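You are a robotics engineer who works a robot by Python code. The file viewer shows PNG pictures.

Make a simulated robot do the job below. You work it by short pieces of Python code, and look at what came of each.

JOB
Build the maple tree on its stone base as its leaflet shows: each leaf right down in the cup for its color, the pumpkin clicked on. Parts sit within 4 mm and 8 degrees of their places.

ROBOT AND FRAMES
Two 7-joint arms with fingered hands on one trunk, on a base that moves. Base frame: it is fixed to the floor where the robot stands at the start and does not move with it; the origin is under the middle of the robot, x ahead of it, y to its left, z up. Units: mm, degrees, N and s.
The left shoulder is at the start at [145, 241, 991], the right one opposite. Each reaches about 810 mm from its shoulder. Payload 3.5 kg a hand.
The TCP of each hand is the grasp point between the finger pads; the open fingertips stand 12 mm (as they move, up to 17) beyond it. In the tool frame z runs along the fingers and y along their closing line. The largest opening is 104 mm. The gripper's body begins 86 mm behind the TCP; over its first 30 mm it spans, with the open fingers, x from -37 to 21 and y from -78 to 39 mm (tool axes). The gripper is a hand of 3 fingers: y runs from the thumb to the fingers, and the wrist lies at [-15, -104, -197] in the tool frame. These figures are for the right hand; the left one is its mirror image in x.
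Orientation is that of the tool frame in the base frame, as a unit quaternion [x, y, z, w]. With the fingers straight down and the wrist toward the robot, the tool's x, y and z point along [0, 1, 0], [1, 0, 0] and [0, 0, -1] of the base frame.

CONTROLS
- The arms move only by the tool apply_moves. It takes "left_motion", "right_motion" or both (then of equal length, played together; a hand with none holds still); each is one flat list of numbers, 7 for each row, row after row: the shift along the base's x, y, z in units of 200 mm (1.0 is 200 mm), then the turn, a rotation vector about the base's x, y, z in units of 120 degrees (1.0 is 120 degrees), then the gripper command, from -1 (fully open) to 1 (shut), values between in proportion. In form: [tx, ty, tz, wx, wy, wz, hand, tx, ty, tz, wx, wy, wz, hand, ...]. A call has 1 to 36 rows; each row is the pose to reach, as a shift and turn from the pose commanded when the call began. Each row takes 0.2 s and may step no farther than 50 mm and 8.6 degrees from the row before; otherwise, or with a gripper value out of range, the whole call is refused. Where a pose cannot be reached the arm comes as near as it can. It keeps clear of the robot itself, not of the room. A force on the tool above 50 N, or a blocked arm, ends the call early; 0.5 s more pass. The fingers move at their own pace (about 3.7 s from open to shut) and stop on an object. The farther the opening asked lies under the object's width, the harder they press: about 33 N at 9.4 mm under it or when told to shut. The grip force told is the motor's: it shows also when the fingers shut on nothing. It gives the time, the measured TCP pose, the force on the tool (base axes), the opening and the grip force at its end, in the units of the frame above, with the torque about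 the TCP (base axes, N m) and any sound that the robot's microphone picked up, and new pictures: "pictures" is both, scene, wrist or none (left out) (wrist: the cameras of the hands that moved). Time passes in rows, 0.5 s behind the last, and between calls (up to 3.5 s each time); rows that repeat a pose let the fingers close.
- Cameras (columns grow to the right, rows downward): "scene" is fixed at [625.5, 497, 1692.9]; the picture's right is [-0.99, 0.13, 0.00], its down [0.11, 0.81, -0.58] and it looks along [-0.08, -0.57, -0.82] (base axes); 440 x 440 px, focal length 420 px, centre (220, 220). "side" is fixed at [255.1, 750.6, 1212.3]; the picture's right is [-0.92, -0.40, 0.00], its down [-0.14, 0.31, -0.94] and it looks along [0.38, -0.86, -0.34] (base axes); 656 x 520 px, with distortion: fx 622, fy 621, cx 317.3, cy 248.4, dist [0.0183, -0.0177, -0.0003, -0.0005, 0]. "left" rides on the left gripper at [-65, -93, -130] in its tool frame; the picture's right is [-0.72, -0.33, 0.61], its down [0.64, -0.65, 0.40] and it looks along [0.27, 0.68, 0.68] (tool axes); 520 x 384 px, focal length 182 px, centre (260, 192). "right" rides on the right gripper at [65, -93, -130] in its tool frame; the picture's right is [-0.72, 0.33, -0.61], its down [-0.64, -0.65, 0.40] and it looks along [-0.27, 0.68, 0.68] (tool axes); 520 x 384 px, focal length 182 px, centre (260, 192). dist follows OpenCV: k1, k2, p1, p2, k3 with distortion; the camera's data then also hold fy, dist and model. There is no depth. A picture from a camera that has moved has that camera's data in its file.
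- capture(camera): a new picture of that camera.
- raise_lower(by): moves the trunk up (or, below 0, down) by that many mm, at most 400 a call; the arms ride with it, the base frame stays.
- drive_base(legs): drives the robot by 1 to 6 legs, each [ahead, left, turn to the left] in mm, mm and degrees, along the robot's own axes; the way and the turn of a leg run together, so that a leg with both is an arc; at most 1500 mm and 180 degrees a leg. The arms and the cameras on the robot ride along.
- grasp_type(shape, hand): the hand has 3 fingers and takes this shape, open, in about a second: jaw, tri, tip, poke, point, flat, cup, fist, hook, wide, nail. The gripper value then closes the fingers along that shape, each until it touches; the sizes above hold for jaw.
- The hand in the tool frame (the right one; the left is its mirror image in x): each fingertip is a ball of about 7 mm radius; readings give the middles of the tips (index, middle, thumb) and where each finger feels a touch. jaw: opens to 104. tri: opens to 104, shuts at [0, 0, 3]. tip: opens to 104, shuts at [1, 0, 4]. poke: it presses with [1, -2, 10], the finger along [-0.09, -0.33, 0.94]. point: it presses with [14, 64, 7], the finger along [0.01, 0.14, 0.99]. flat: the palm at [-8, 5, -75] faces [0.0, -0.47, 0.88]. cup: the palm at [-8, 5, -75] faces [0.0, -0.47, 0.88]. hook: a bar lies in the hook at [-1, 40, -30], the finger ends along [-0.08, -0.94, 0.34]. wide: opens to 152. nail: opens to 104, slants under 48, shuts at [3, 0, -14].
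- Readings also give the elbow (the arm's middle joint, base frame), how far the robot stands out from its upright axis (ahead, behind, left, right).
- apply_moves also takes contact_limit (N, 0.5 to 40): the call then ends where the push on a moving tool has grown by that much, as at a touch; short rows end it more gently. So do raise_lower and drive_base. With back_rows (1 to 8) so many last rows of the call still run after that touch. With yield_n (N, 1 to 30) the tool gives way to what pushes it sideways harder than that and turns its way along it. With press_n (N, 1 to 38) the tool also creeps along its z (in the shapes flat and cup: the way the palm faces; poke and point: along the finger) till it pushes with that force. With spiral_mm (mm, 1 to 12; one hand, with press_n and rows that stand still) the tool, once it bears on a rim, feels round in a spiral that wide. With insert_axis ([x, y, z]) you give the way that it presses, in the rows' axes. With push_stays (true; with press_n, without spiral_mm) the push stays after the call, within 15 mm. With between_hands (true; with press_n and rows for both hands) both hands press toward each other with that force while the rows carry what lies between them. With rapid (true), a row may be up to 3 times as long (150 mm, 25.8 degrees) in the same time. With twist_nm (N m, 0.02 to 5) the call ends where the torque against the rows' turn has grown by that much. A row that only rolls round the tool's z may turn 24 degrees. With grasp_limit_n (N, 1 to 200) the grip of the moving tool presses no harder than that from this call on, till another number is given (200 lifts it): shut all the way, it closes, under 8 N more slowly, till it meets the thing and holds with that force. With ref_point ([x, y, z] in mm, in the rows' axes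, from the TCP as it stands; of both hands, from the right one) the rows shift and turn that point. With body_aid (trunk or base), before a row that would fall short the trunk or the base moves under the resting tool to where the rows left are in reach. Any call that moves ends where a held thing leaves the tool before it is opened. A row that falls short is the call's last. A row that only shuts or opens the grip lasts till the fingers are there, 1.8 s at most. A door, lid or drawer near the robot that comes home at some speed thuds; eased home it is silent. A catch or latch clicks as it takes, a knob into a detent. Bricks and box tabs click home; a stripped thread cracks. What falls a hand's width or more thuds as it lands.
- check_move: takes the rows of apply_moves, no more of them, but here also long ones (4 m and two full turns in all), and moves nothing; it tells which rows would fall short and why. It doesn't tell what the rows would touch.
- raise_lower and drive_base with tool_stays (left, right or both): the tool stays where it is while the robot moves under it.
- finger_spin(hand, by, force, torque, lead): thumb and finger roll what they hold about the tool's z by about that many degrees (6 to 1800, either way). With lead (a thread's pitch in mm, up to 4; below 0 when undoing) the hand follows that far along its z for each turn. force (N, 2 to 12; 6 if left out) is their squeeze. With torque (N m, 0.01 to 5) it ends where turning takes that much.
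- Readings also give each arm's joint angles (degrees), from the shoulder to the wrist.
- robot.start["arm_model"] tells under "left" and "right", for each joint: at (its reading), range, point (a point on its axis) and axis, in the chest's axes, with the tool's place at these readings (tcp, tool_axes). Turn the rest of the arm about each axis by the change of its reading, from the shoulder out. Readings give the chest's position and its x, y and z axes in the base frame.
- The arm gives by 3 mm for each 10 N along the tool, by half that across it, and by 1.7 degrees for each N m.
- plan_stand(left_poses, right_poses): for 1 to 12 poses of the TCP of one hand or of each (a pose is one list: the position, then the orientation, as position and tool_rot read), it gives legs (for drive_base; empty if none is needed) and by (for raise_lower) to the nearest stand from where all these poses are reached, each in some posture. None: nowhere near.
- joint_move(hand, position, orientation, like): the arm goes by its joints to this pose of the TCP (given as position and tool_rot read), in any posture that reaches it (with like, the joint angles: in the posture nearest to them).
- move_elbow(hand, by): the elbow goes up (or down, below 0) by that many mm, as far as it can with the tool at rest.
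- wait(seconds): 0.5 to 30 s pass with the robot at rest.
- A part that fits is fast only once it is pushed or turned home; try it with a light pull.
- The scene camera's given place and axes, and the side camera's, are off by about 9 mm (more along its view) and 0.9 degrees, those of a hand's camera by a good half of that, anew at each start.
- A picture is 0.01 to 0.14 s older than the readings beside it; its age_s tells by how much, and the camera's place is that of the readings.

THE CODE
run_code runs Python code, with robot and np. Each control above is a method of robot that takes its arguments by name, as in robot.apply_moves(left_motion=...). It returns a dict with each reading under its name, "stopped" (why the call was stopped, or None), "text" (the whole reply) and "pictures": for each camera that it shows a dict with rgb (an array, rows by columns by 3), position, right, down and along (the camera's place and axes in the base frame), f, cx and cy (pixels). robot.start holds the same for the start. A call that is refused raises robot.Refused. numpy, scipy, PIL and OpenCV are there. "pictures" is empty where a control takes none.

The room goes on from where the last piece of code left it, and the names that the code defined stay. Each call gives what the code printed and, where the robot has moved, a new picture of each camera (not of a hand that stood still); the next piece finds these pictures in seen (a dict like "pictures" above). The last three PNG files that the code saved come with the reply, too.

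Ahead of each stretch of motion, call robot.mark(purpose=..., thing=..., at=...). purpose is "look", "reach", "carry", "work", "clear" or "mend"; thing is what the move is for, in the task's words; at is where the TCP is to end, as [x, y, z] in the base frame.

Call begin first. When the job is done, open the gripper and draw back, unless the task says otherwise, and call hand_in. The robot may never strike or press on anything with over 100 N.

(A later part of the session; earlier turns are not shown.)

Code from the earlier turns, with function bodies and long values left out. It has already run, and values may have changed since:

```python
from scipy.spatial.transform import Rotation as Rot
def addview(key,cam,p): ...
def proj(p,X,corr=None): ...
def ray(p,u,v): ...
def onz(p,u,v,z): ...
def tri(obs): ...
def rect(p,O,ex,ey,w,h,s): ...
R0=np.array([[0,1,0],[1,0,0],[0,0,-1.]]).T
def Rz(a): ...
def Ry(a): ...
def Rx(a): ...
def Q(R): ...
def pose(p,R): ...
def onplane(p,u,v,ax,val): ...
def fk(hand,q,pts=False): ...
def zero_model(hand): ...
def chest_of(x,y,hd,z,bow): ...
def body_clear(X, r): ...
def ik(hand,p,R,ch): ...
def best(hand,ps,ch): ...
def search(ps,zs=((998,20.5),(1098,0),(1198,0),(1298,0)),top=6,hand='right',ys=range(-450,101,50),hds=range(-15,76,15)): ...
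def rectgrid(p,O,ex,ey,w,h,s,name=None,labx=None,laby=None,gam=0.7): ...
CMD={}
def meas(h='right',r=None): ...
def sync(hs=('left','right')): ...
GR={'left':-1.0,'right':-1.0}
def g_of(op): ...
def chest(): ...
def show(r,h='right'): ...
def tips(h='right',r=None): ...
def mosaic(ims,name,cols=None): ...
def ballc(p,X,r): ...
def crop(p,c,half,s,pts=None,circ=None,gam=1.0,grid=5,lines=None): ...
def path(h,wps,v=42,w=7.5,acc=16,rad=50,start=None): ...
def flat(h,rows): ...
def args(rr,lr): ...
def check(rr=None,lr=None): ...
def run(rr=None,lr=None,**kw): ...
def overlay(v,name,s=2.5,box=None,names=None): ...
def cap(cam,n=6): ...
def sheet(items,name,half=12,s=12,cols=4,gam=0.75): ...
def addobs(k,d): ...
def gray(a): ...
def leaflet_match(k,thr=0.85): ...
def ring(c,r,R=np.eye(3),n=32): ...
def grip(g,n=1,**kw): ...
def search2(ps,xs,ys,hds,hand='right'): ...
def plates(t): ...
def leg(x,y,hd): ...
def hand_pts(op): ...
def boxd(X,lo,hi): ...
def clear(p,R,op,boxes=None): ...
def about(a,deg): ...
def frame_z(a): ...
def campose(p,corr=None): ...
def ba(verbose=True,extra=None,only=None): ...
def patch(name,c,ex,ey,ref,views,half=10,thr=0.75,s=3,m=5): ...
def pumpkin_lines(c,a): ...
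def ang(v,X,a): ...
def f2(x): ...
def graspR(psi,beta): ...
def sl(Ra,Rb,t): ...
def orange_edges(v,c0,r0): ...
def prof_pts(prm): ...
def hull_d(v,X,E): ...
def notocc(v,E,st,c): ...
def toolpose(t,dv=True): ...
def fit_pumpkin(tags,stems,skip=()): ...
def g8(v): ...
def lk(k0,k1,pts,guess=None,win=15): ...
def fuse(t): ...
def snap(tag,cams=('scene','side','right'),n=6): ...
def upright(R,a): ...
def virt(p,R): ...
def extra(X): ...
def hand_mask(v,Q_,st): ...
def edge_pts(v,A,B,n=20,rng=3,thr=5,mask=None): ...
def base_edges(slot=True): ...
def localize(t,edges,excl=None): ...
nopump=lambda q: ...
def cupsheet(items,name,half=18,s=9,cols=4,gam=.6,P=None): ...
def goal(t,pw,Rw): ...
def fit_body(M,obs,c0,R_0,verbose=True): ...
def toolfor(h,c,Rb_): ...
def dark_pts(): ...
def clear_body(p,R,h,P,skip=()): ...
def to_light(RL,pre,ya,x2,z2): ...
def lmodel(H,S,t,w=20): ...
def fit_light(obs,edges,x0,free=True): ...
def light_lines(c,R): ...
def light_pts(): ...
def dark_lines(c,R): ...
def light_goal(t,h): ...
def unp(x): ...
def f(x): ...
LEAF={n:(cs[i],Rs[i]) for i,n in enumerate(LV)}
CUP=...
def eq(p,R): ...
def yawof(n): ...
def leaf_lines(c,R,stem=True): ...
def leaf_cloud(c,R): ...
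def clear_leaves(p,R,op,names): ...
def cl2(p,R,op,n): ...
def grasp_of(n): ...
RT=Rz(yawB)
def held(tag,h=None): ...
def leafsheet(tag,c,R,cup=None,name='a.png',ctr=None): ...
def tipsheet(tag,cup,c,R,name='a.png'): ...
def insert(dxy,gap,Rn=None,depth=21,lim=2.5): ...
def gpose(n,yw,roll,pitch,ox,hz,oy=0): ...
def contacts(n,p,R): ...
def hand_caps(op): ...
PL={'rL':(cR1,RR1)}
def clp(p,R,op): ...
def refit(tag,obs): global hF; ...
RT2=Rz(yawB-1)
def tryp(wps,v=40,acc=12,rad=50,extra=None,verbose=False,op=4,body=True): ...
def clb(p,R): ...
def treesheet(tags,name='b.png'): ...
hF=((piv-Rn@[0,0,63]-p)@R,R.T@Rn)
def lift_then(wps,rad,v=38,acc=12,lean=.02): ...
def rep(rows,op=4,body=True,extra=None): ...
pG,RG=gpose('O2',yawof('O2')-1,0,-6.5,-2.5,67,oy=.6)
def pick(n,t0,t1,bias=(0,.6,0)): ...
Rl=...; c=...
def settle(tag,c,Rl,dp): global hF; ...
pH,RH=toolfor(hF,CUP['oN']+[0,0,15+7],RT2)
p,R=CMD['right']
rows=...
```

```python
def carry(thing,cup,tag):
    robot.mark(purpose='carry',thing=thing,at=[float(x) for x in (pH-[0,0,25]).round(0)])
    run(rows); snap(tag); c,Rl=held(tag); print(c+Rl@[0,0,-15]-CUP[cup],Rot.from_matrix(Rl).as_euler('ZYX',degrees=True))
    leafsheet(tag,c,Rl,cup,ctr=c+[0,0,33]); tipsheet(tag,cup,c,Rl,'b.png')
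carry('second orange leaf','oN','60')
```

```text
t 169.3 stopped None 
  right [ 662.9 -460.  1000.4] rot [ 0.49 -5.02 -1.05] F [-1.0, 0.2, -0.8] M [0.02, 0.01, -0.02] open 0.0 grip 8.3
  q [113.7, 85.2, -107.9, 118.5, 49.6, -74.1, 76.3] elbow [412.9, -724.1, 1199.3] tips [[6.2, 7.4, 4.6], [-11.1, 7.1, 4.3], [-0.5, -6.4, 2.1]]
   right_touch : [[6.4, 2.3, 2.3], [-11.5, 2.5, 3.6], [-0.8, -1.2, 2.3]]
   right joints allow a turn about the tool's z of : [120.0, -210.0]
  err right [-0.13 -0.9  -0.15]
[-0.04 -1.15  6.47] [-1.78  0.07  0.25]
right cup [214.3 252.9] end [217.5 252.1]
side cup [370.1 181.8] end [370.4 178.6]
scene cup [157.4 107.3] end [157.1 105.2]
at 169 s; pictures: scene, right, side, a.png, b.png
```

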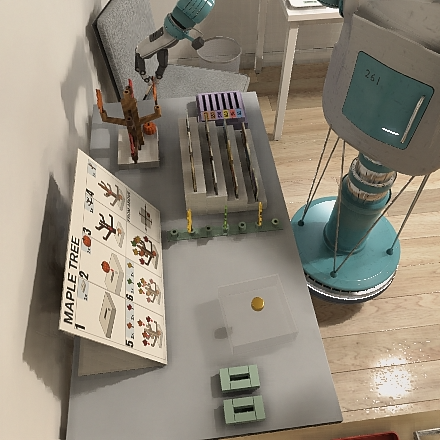

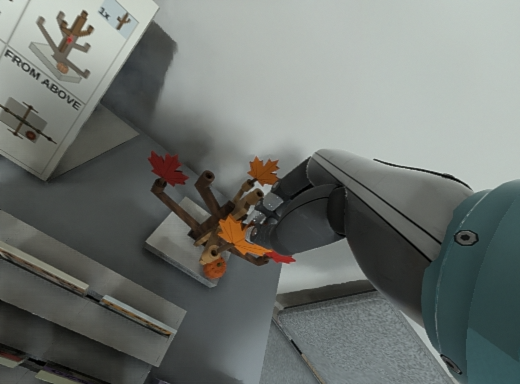

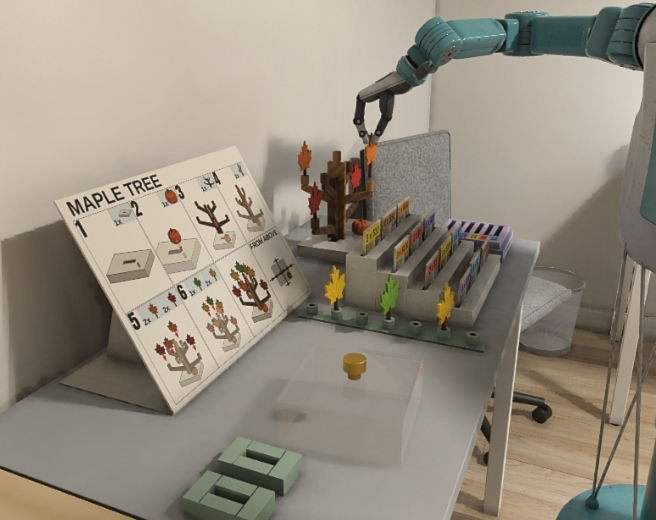

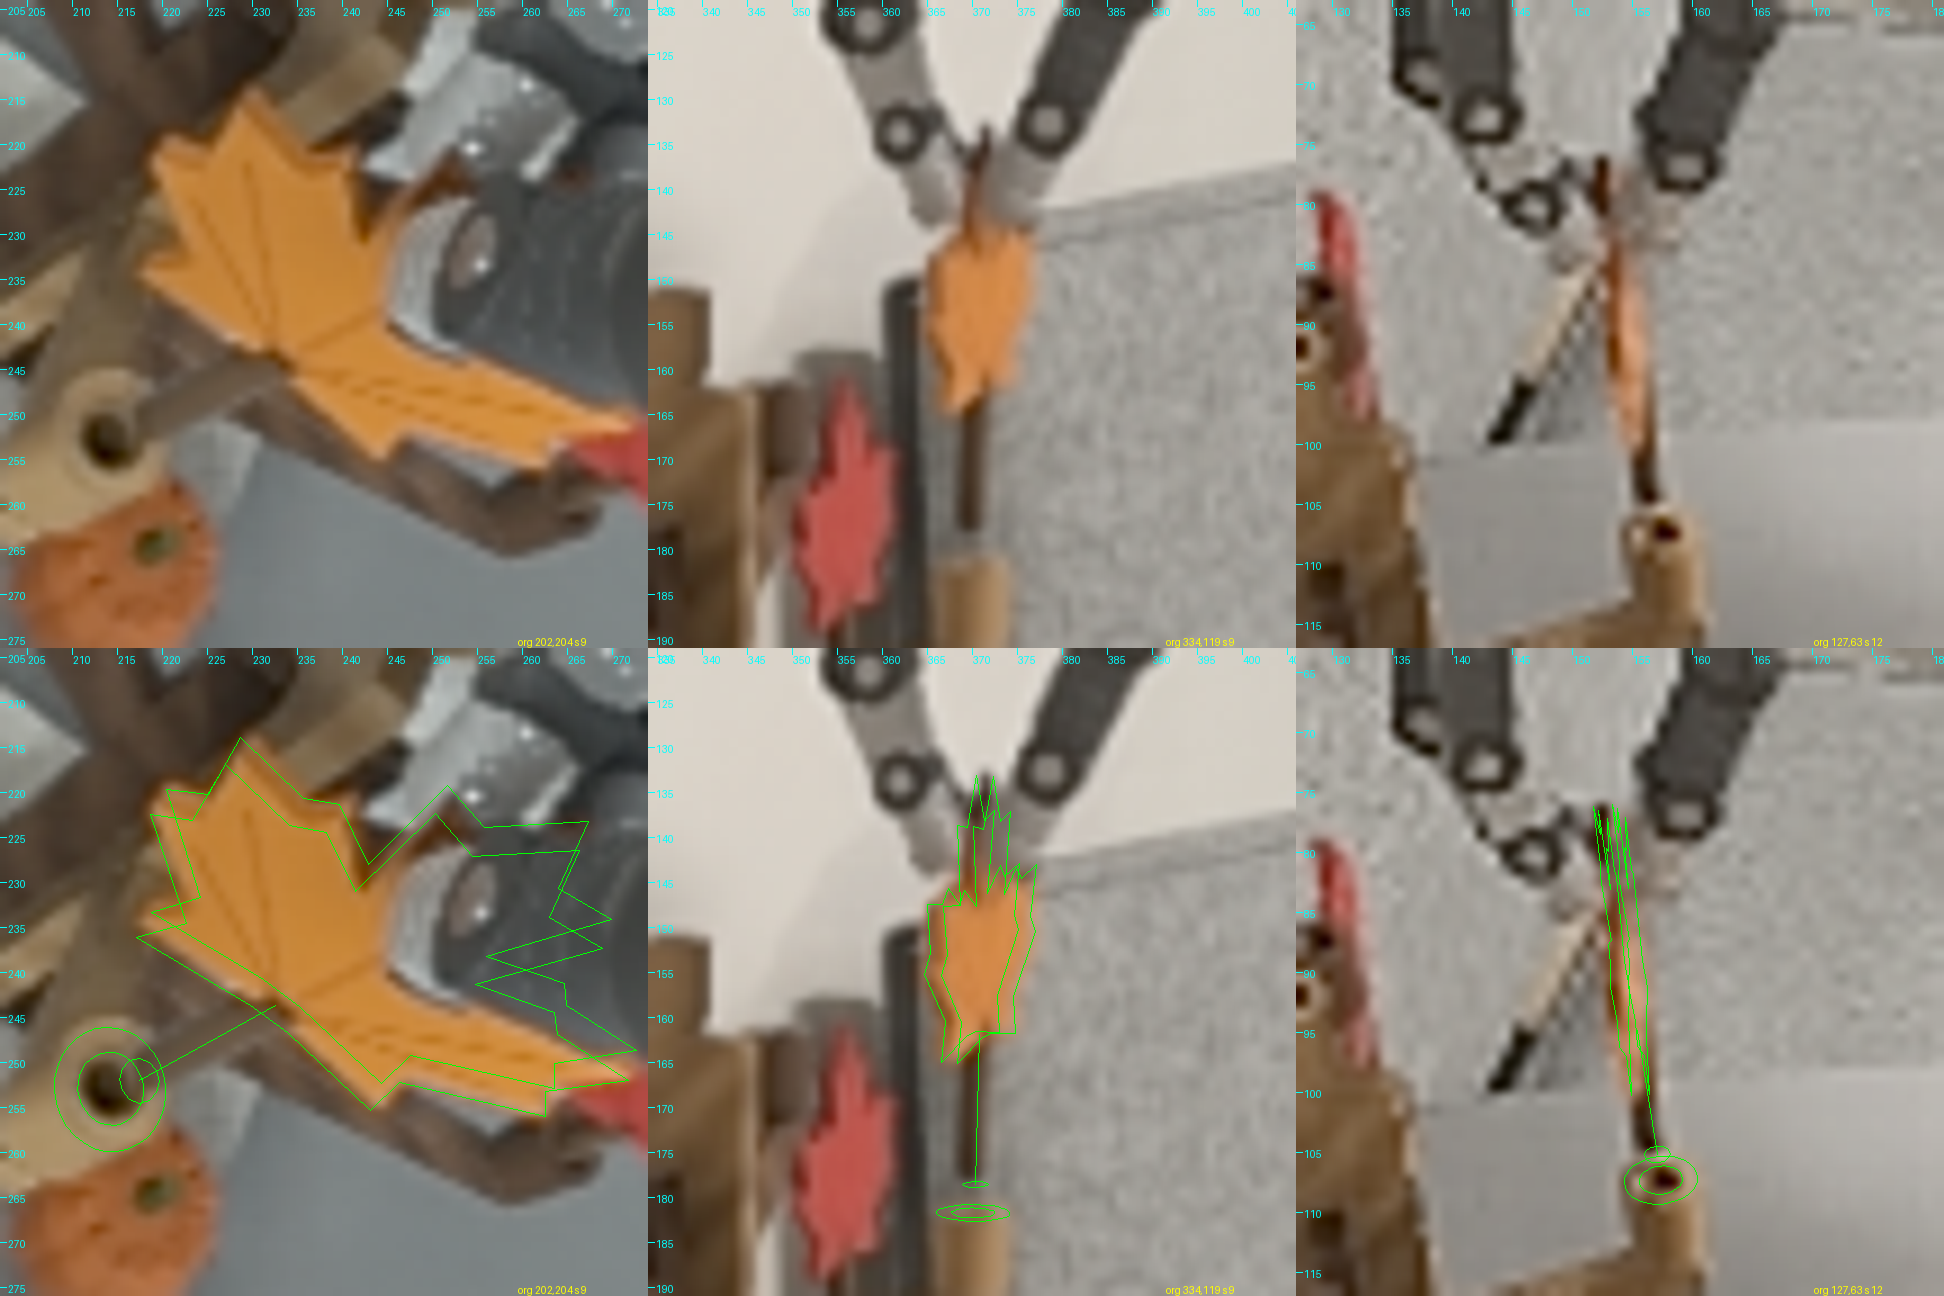

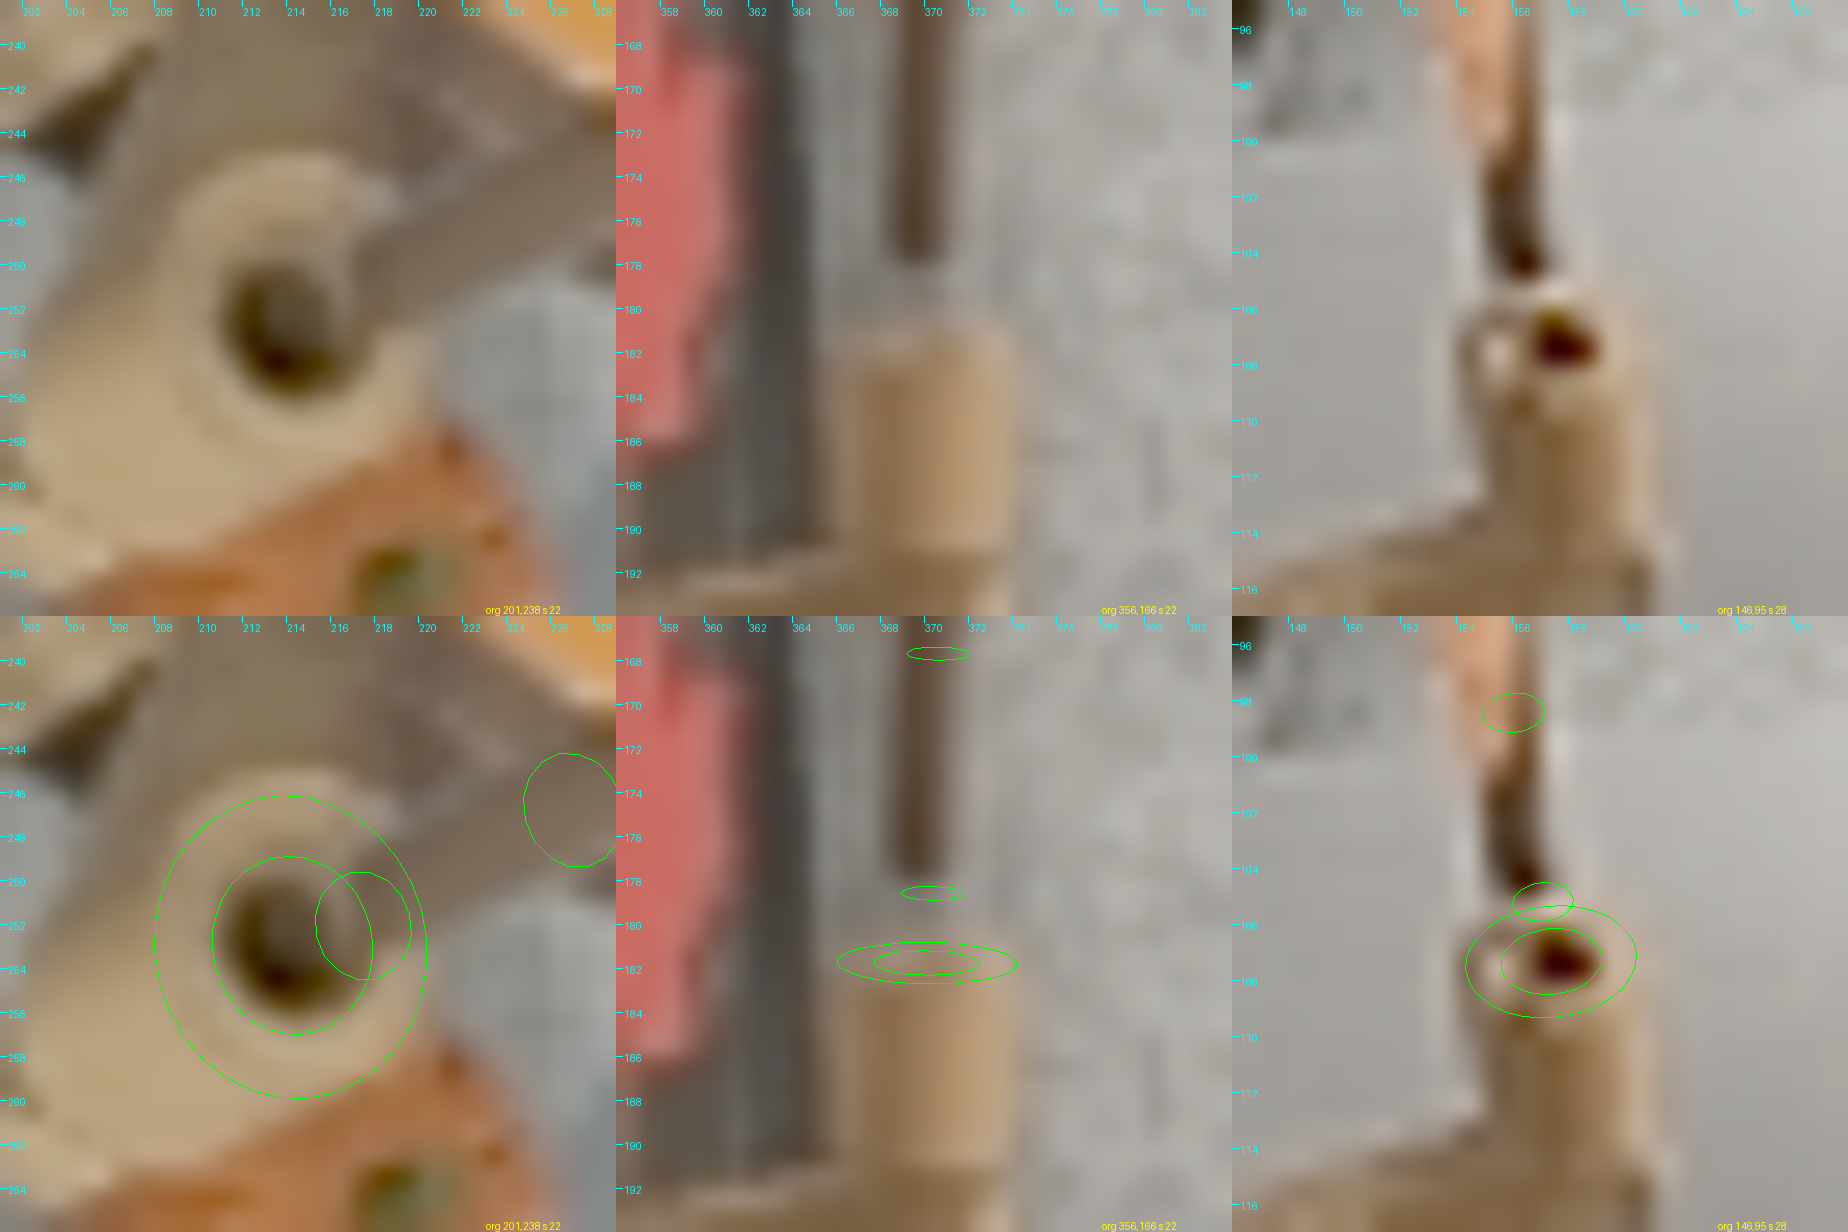

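```python
e_=tri({'right60':(218.9,250.6),'side60':(369.65,177.8)}); c_=tri({'right60':(214.3,252.0),'side60':(370.0,181.8)}); d=e_-c_; print(e_,c_,d)
c,Rl=refit('60',{'right':{'end':(218.7,250.7),'A':(228.5,216.2),'B':(218.6,221.6),'C':(217.3,234.8),'A2':(272,251.8),'B2':(262,255.8),'C2':(244.3,255.2)},'side':{'tip':(371.6,132.6),'end':(369.65,177.8)}})
assert np.hypot(d[0],d[1])<3.2
r=insert(-0.9*d[:2],d[2],depth=18)
snap('61'); c,Rl=held('61'); print(c-CUP['oN'],Rot.from_matrix(Rl).as_euler('ZYX',degrees=True))
leafsheet('61',c,Rl,'oN'); treesheet(['60','61'])
```

```text
[ 665.43 -462.5   919.77] [ 664.14 -460.44  911.97] [ 1.28 -2.05  7.8 ]
body [ 664.58 -462.05  934.54] euler zyx [-2.61 -1.44  0.09] res [-0.3  0.1 -1.1 -0.2  0.4 -0.   0.6  0.1  0.2  0.1  0.8  0.  -0.6 -0.7  0.3  0.3  0.1  0.2]
end tri [ 665.27 -462.31  919.78] fit [ 664.95 -462.04  919.55]
t 171.3 stopped None 
  right [ 661.3 -457.3  973.4] rot [ 0.57 -5.11 -1.05] F [0.8, -0.5, 0.7] M [-0.01, 0.0, 0.02] open 0.0 grip 7.8
  q [110.2, 84.5, -109.5, 118.3, 46.1, -71.2, 79.9] elbow [414.6, -719.2, 1198.2] tips [[6.2, 7.4, 4.6], [-11.1, 7.1, 4.3], [-0.7, -7.8, 3.6]]
   right_touch : [[6.3, 3.2, 3.2], [-11.3, 2.7, 2.6], [-1.4, -0.6, 3.1]]
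   right joints allow a turn about the tool's z of : [120.0, -210.0]
  err right [-0.58 -0.05 -1.35]
[-0.81  0.97 -3.47] [-2.6  -1.44 -0.1 ]
at 172 s; pictures: scene, right, side, a.png, b.png
```

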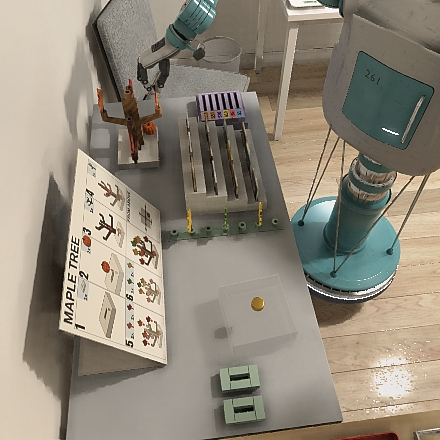

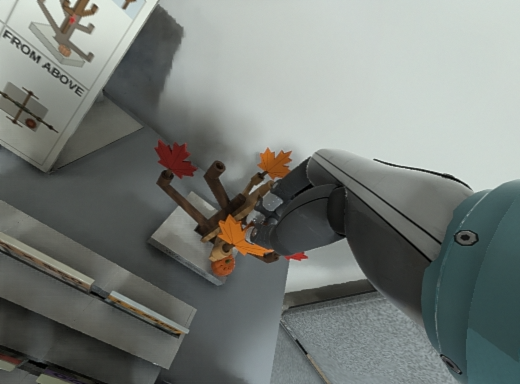

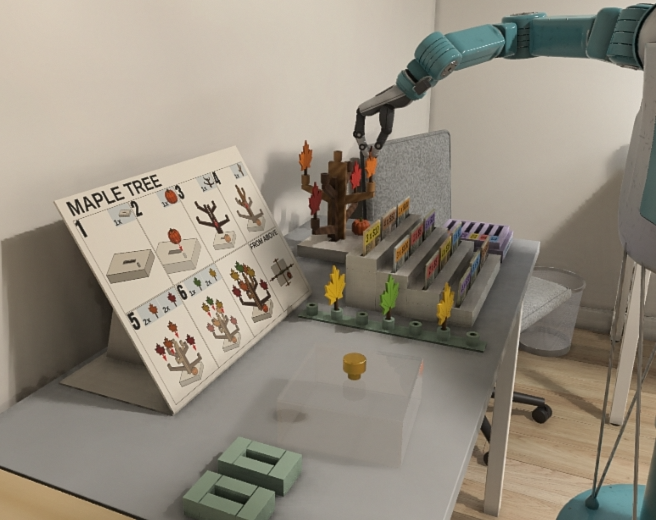

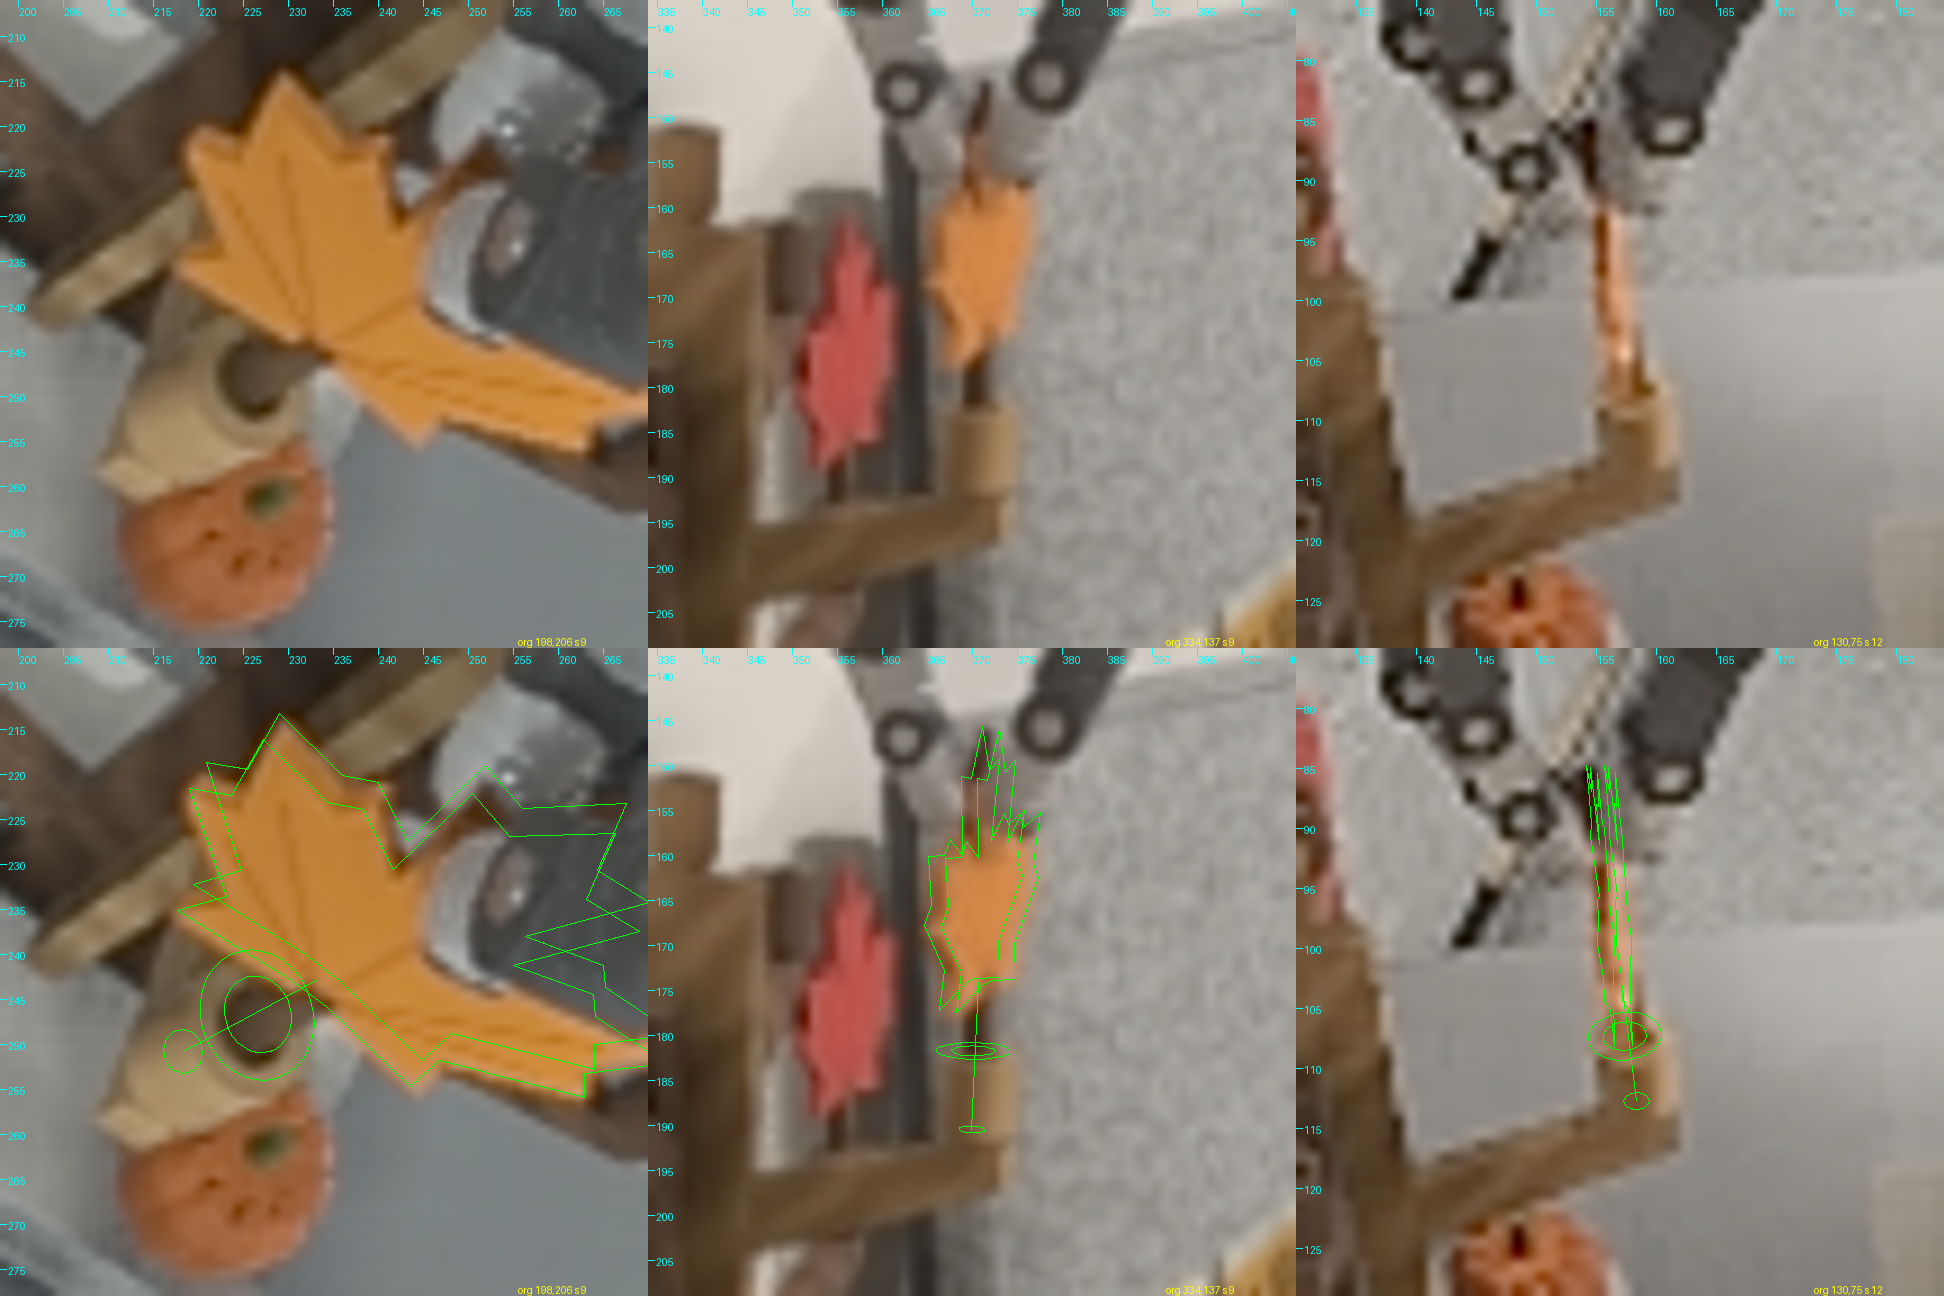

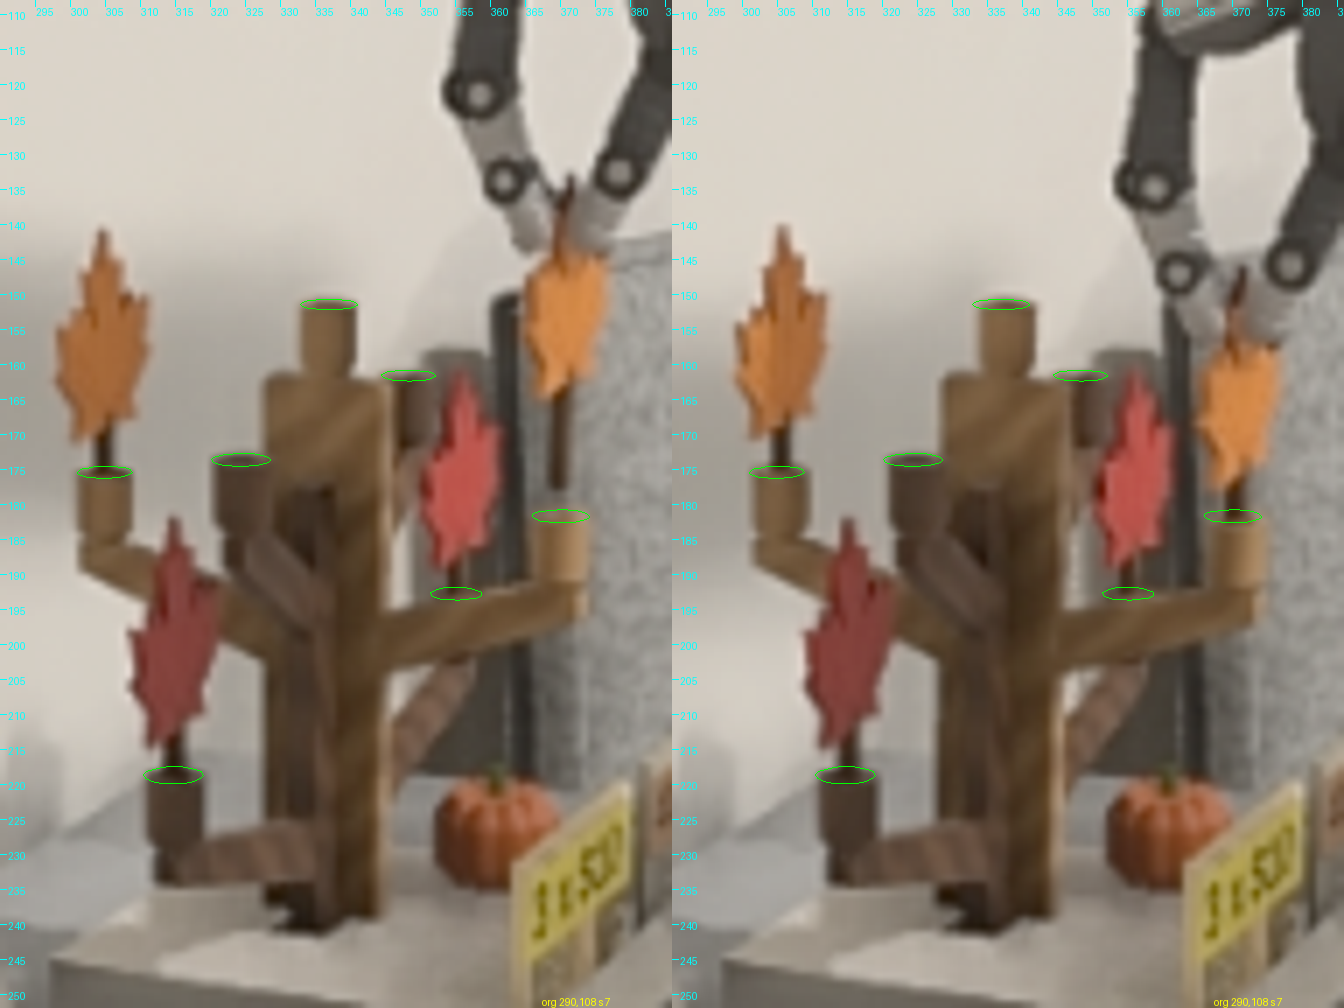

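```python
p,R=CMD['right']; q=p+[.8,-.4,1.0]
robot.mark(purpose='clear',thing='second orange leaf',at=[float(x) for x in q.round(0)])
r=run([(q,R,1.0),(q,R,g_of(14))]); snap('62'); PL['oN']=(CUP['oN']+[0,0,-3.3],RT); leafsheet('62',*PL['oN'],'oN',ctr=CUP['oN']+[0,0,30]); treesheet(['60','62'])
pG,RG=gpose('Y1',yawof('Y1')+.5,0,0,-2.5,66,oy=.7); print(pG,contacts('Y1',pG,RG),cl2(pG,RG,13,'G'),clear(pG,RG,13))
p,R=CMD['right']
rows=path('right',[(p+[0,0,58],R,None),((625,-260,975),sl(R,RG,.7),None),(pG+[0,0,75],RG,None),(pG+[0,0,30],RG,None)],v=42,acc=12,rad=[22,80,35])
rep(rows,13,False,[(pG,RG,GR['right'])])
```

```text
t 173.2 stopped None 
  right [ 662.8 -457.7  975.6] rot [ 0.49 -5.02 -1.05] F [-0.4, 0.0, 0.1] M [-0.05, 0.03, 0.03] open 13.1 grip 0.0
  q [110.2, 84.5, -109.4, 118.1, 46.3, -71.2, 79.6] elbow [414.6, -719.2, 1198.2] tips [[5.7, 14.2, 3.9], [-11.1, 13.9, 3.8], [-0.4, -15.4, 3.0]]
   right joints allow a turn about the tool's z of : [120.0, -210.0]
  err right [ 0.12 -0.05 -0.15]
[ 612.73 -130.79  835.1 ] [2.2, 2.4, 6.6] 54.97507265622005 [(-7.7, 'leaves', 4), (38.4, 'step3', 3), (38.8, 'step2', 3)]
[ 663. -458.  982.] (29.4, 'ltop', 4) (3.8, 'oN') 
[ 663. -458. 1001.] (40.7, 'ltop', 0) (8.7, 'oN') 
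[ 661. -450. 1028.] (61.1, 'ltop', 3) (29.8, 'oN') 
[ 654. -412. 1020.] (66.2, 'ltop', 3) (37.0, 'oN') 
[ 646. -373. 1008.] (86.4, 'ltop', 4) (53.4, 'oN') 
[ 639. -333.  997.] (96.6, 'dtop', 4) (82.4, 'oN') 
[ 632. -294.  984.] (89.4, 'note3', 6) (102.6, 'rL') 
[ 626. -256.  970.] (74.0, 'note3', 6) (113.8, 'rL') 
[ 621. -218.  953.] (57.0, 'note3', 6) (125.4, 'rL') 
[ 617. -180.  935.] (42.7, 'note3', 6) (143.8, 'rL') 
[ 614. -145.  915.] (51.8, 'note3', 3) (167.3, 'rL') 
[ 613. -131.  890.] (29.3, 'leaves', 3) (176.6, 'rL') 
[ 613. -131.  872.] (11.0, 'leaves', 3) (176.1, 'rL') 
[ 613. -131.  865.] (4.6, 'leaves', 3) (175.8, 'rL') 
14 every row is in reach
at 173 s; pictures: scene, right, side, a.png, b.png
```

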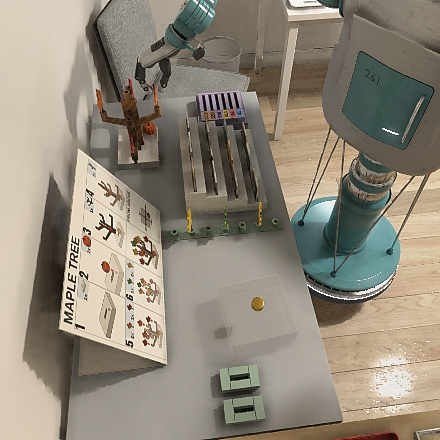

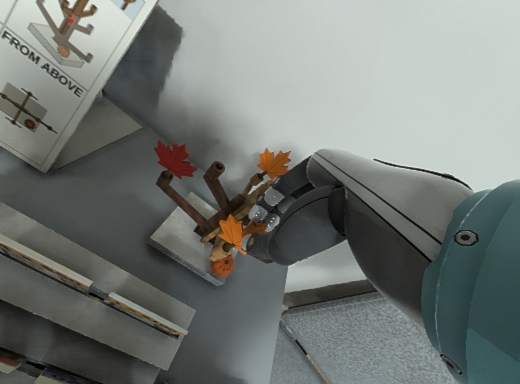

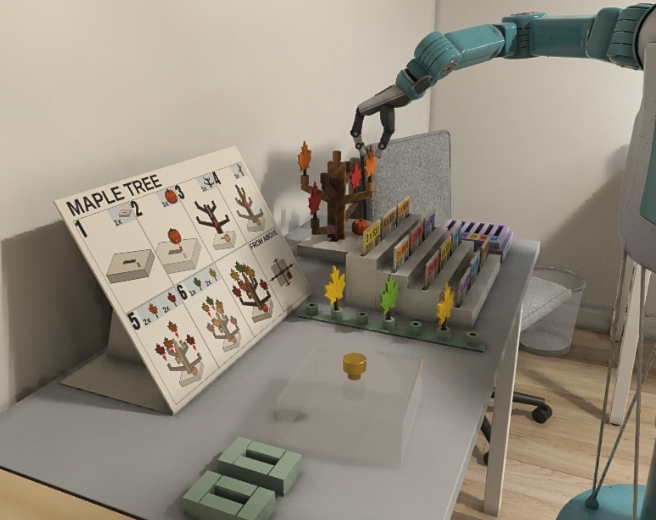

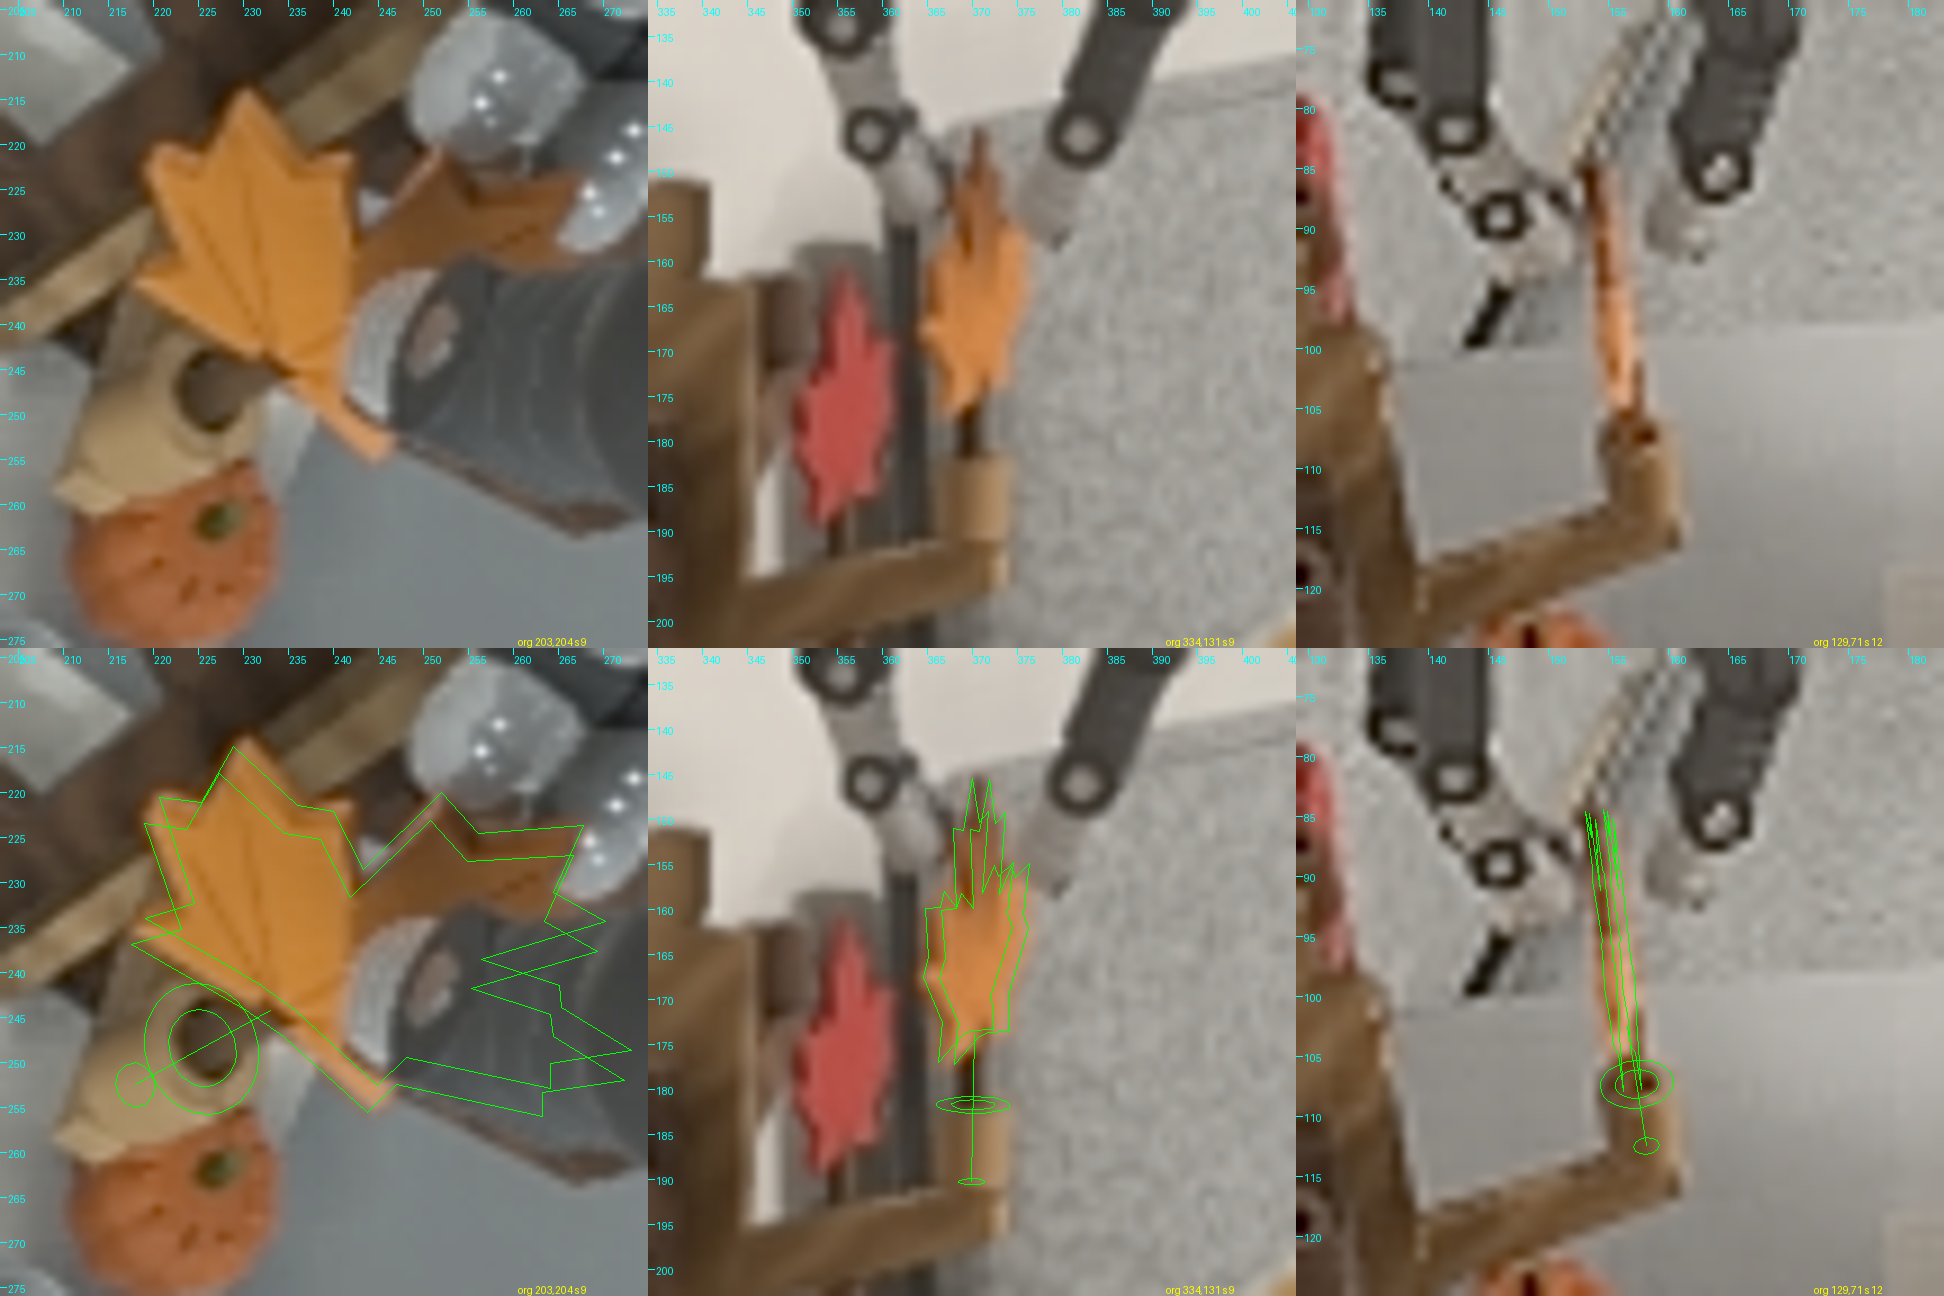

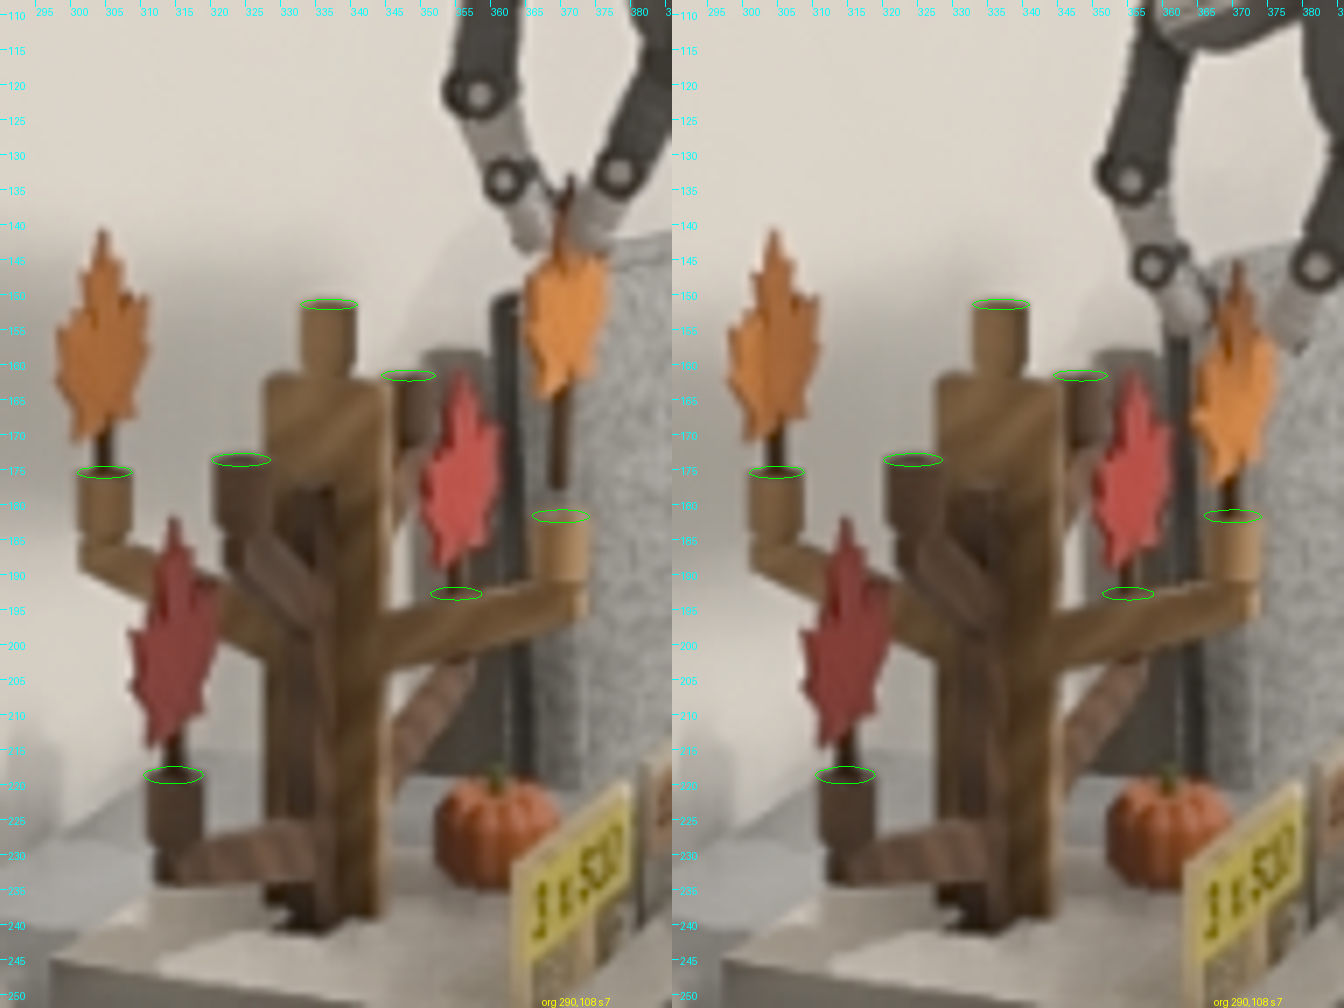

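```python
pG,RG=gpose('Y1',yawof('Y1')+.8,0,-.5,-2.5,66,oy=1.5)
rows=path('right',[(p+[0,0,60],R,None),((625,-260,975),sl(R,RG,.7),None),(pG+[0,0,75],RG,None),(pG+[0,0.8,30],RG,None)],v=42,acc=12,rad=[22,80,35])
robot.mark(purpose='reach',thing='yellow leaf',at=[float(x) for x in pG.round(0)])
r=run(rows); snap('63'); print(toolpose('63')[0]-pG)
leafsheet('63',*LEAF['Y1'],ctr=LEAF['Y1'][0]+[0,0,48])
```

```text
t 176.5 stopped None 
  right [ 611.9 -130.6  866.4] rot [-0.08 -0.41 -9.57] F [-0.2, 0.3, -0.3] M [-0.01, 0.0, 0.01] open 13.3 grip 0.0
  q [92.5, 16.5, -108.6, 69.7, 54.4, -78.7, 109.2] elbow [470.4, -388.3, 1159.1] tips [[5.7, 14.2, 3.9], [-11.1, 13.9, 3.8], [0.6, -14.2, 2.9]]
   right joints allow a turn about the tool's z of : [40.0, -70.0]
  err right [-0.03 -0.75  1.3 ]
[ 0.15  0.29 30.76]
at 176 s; pictures: scene, right, side, a.png
```

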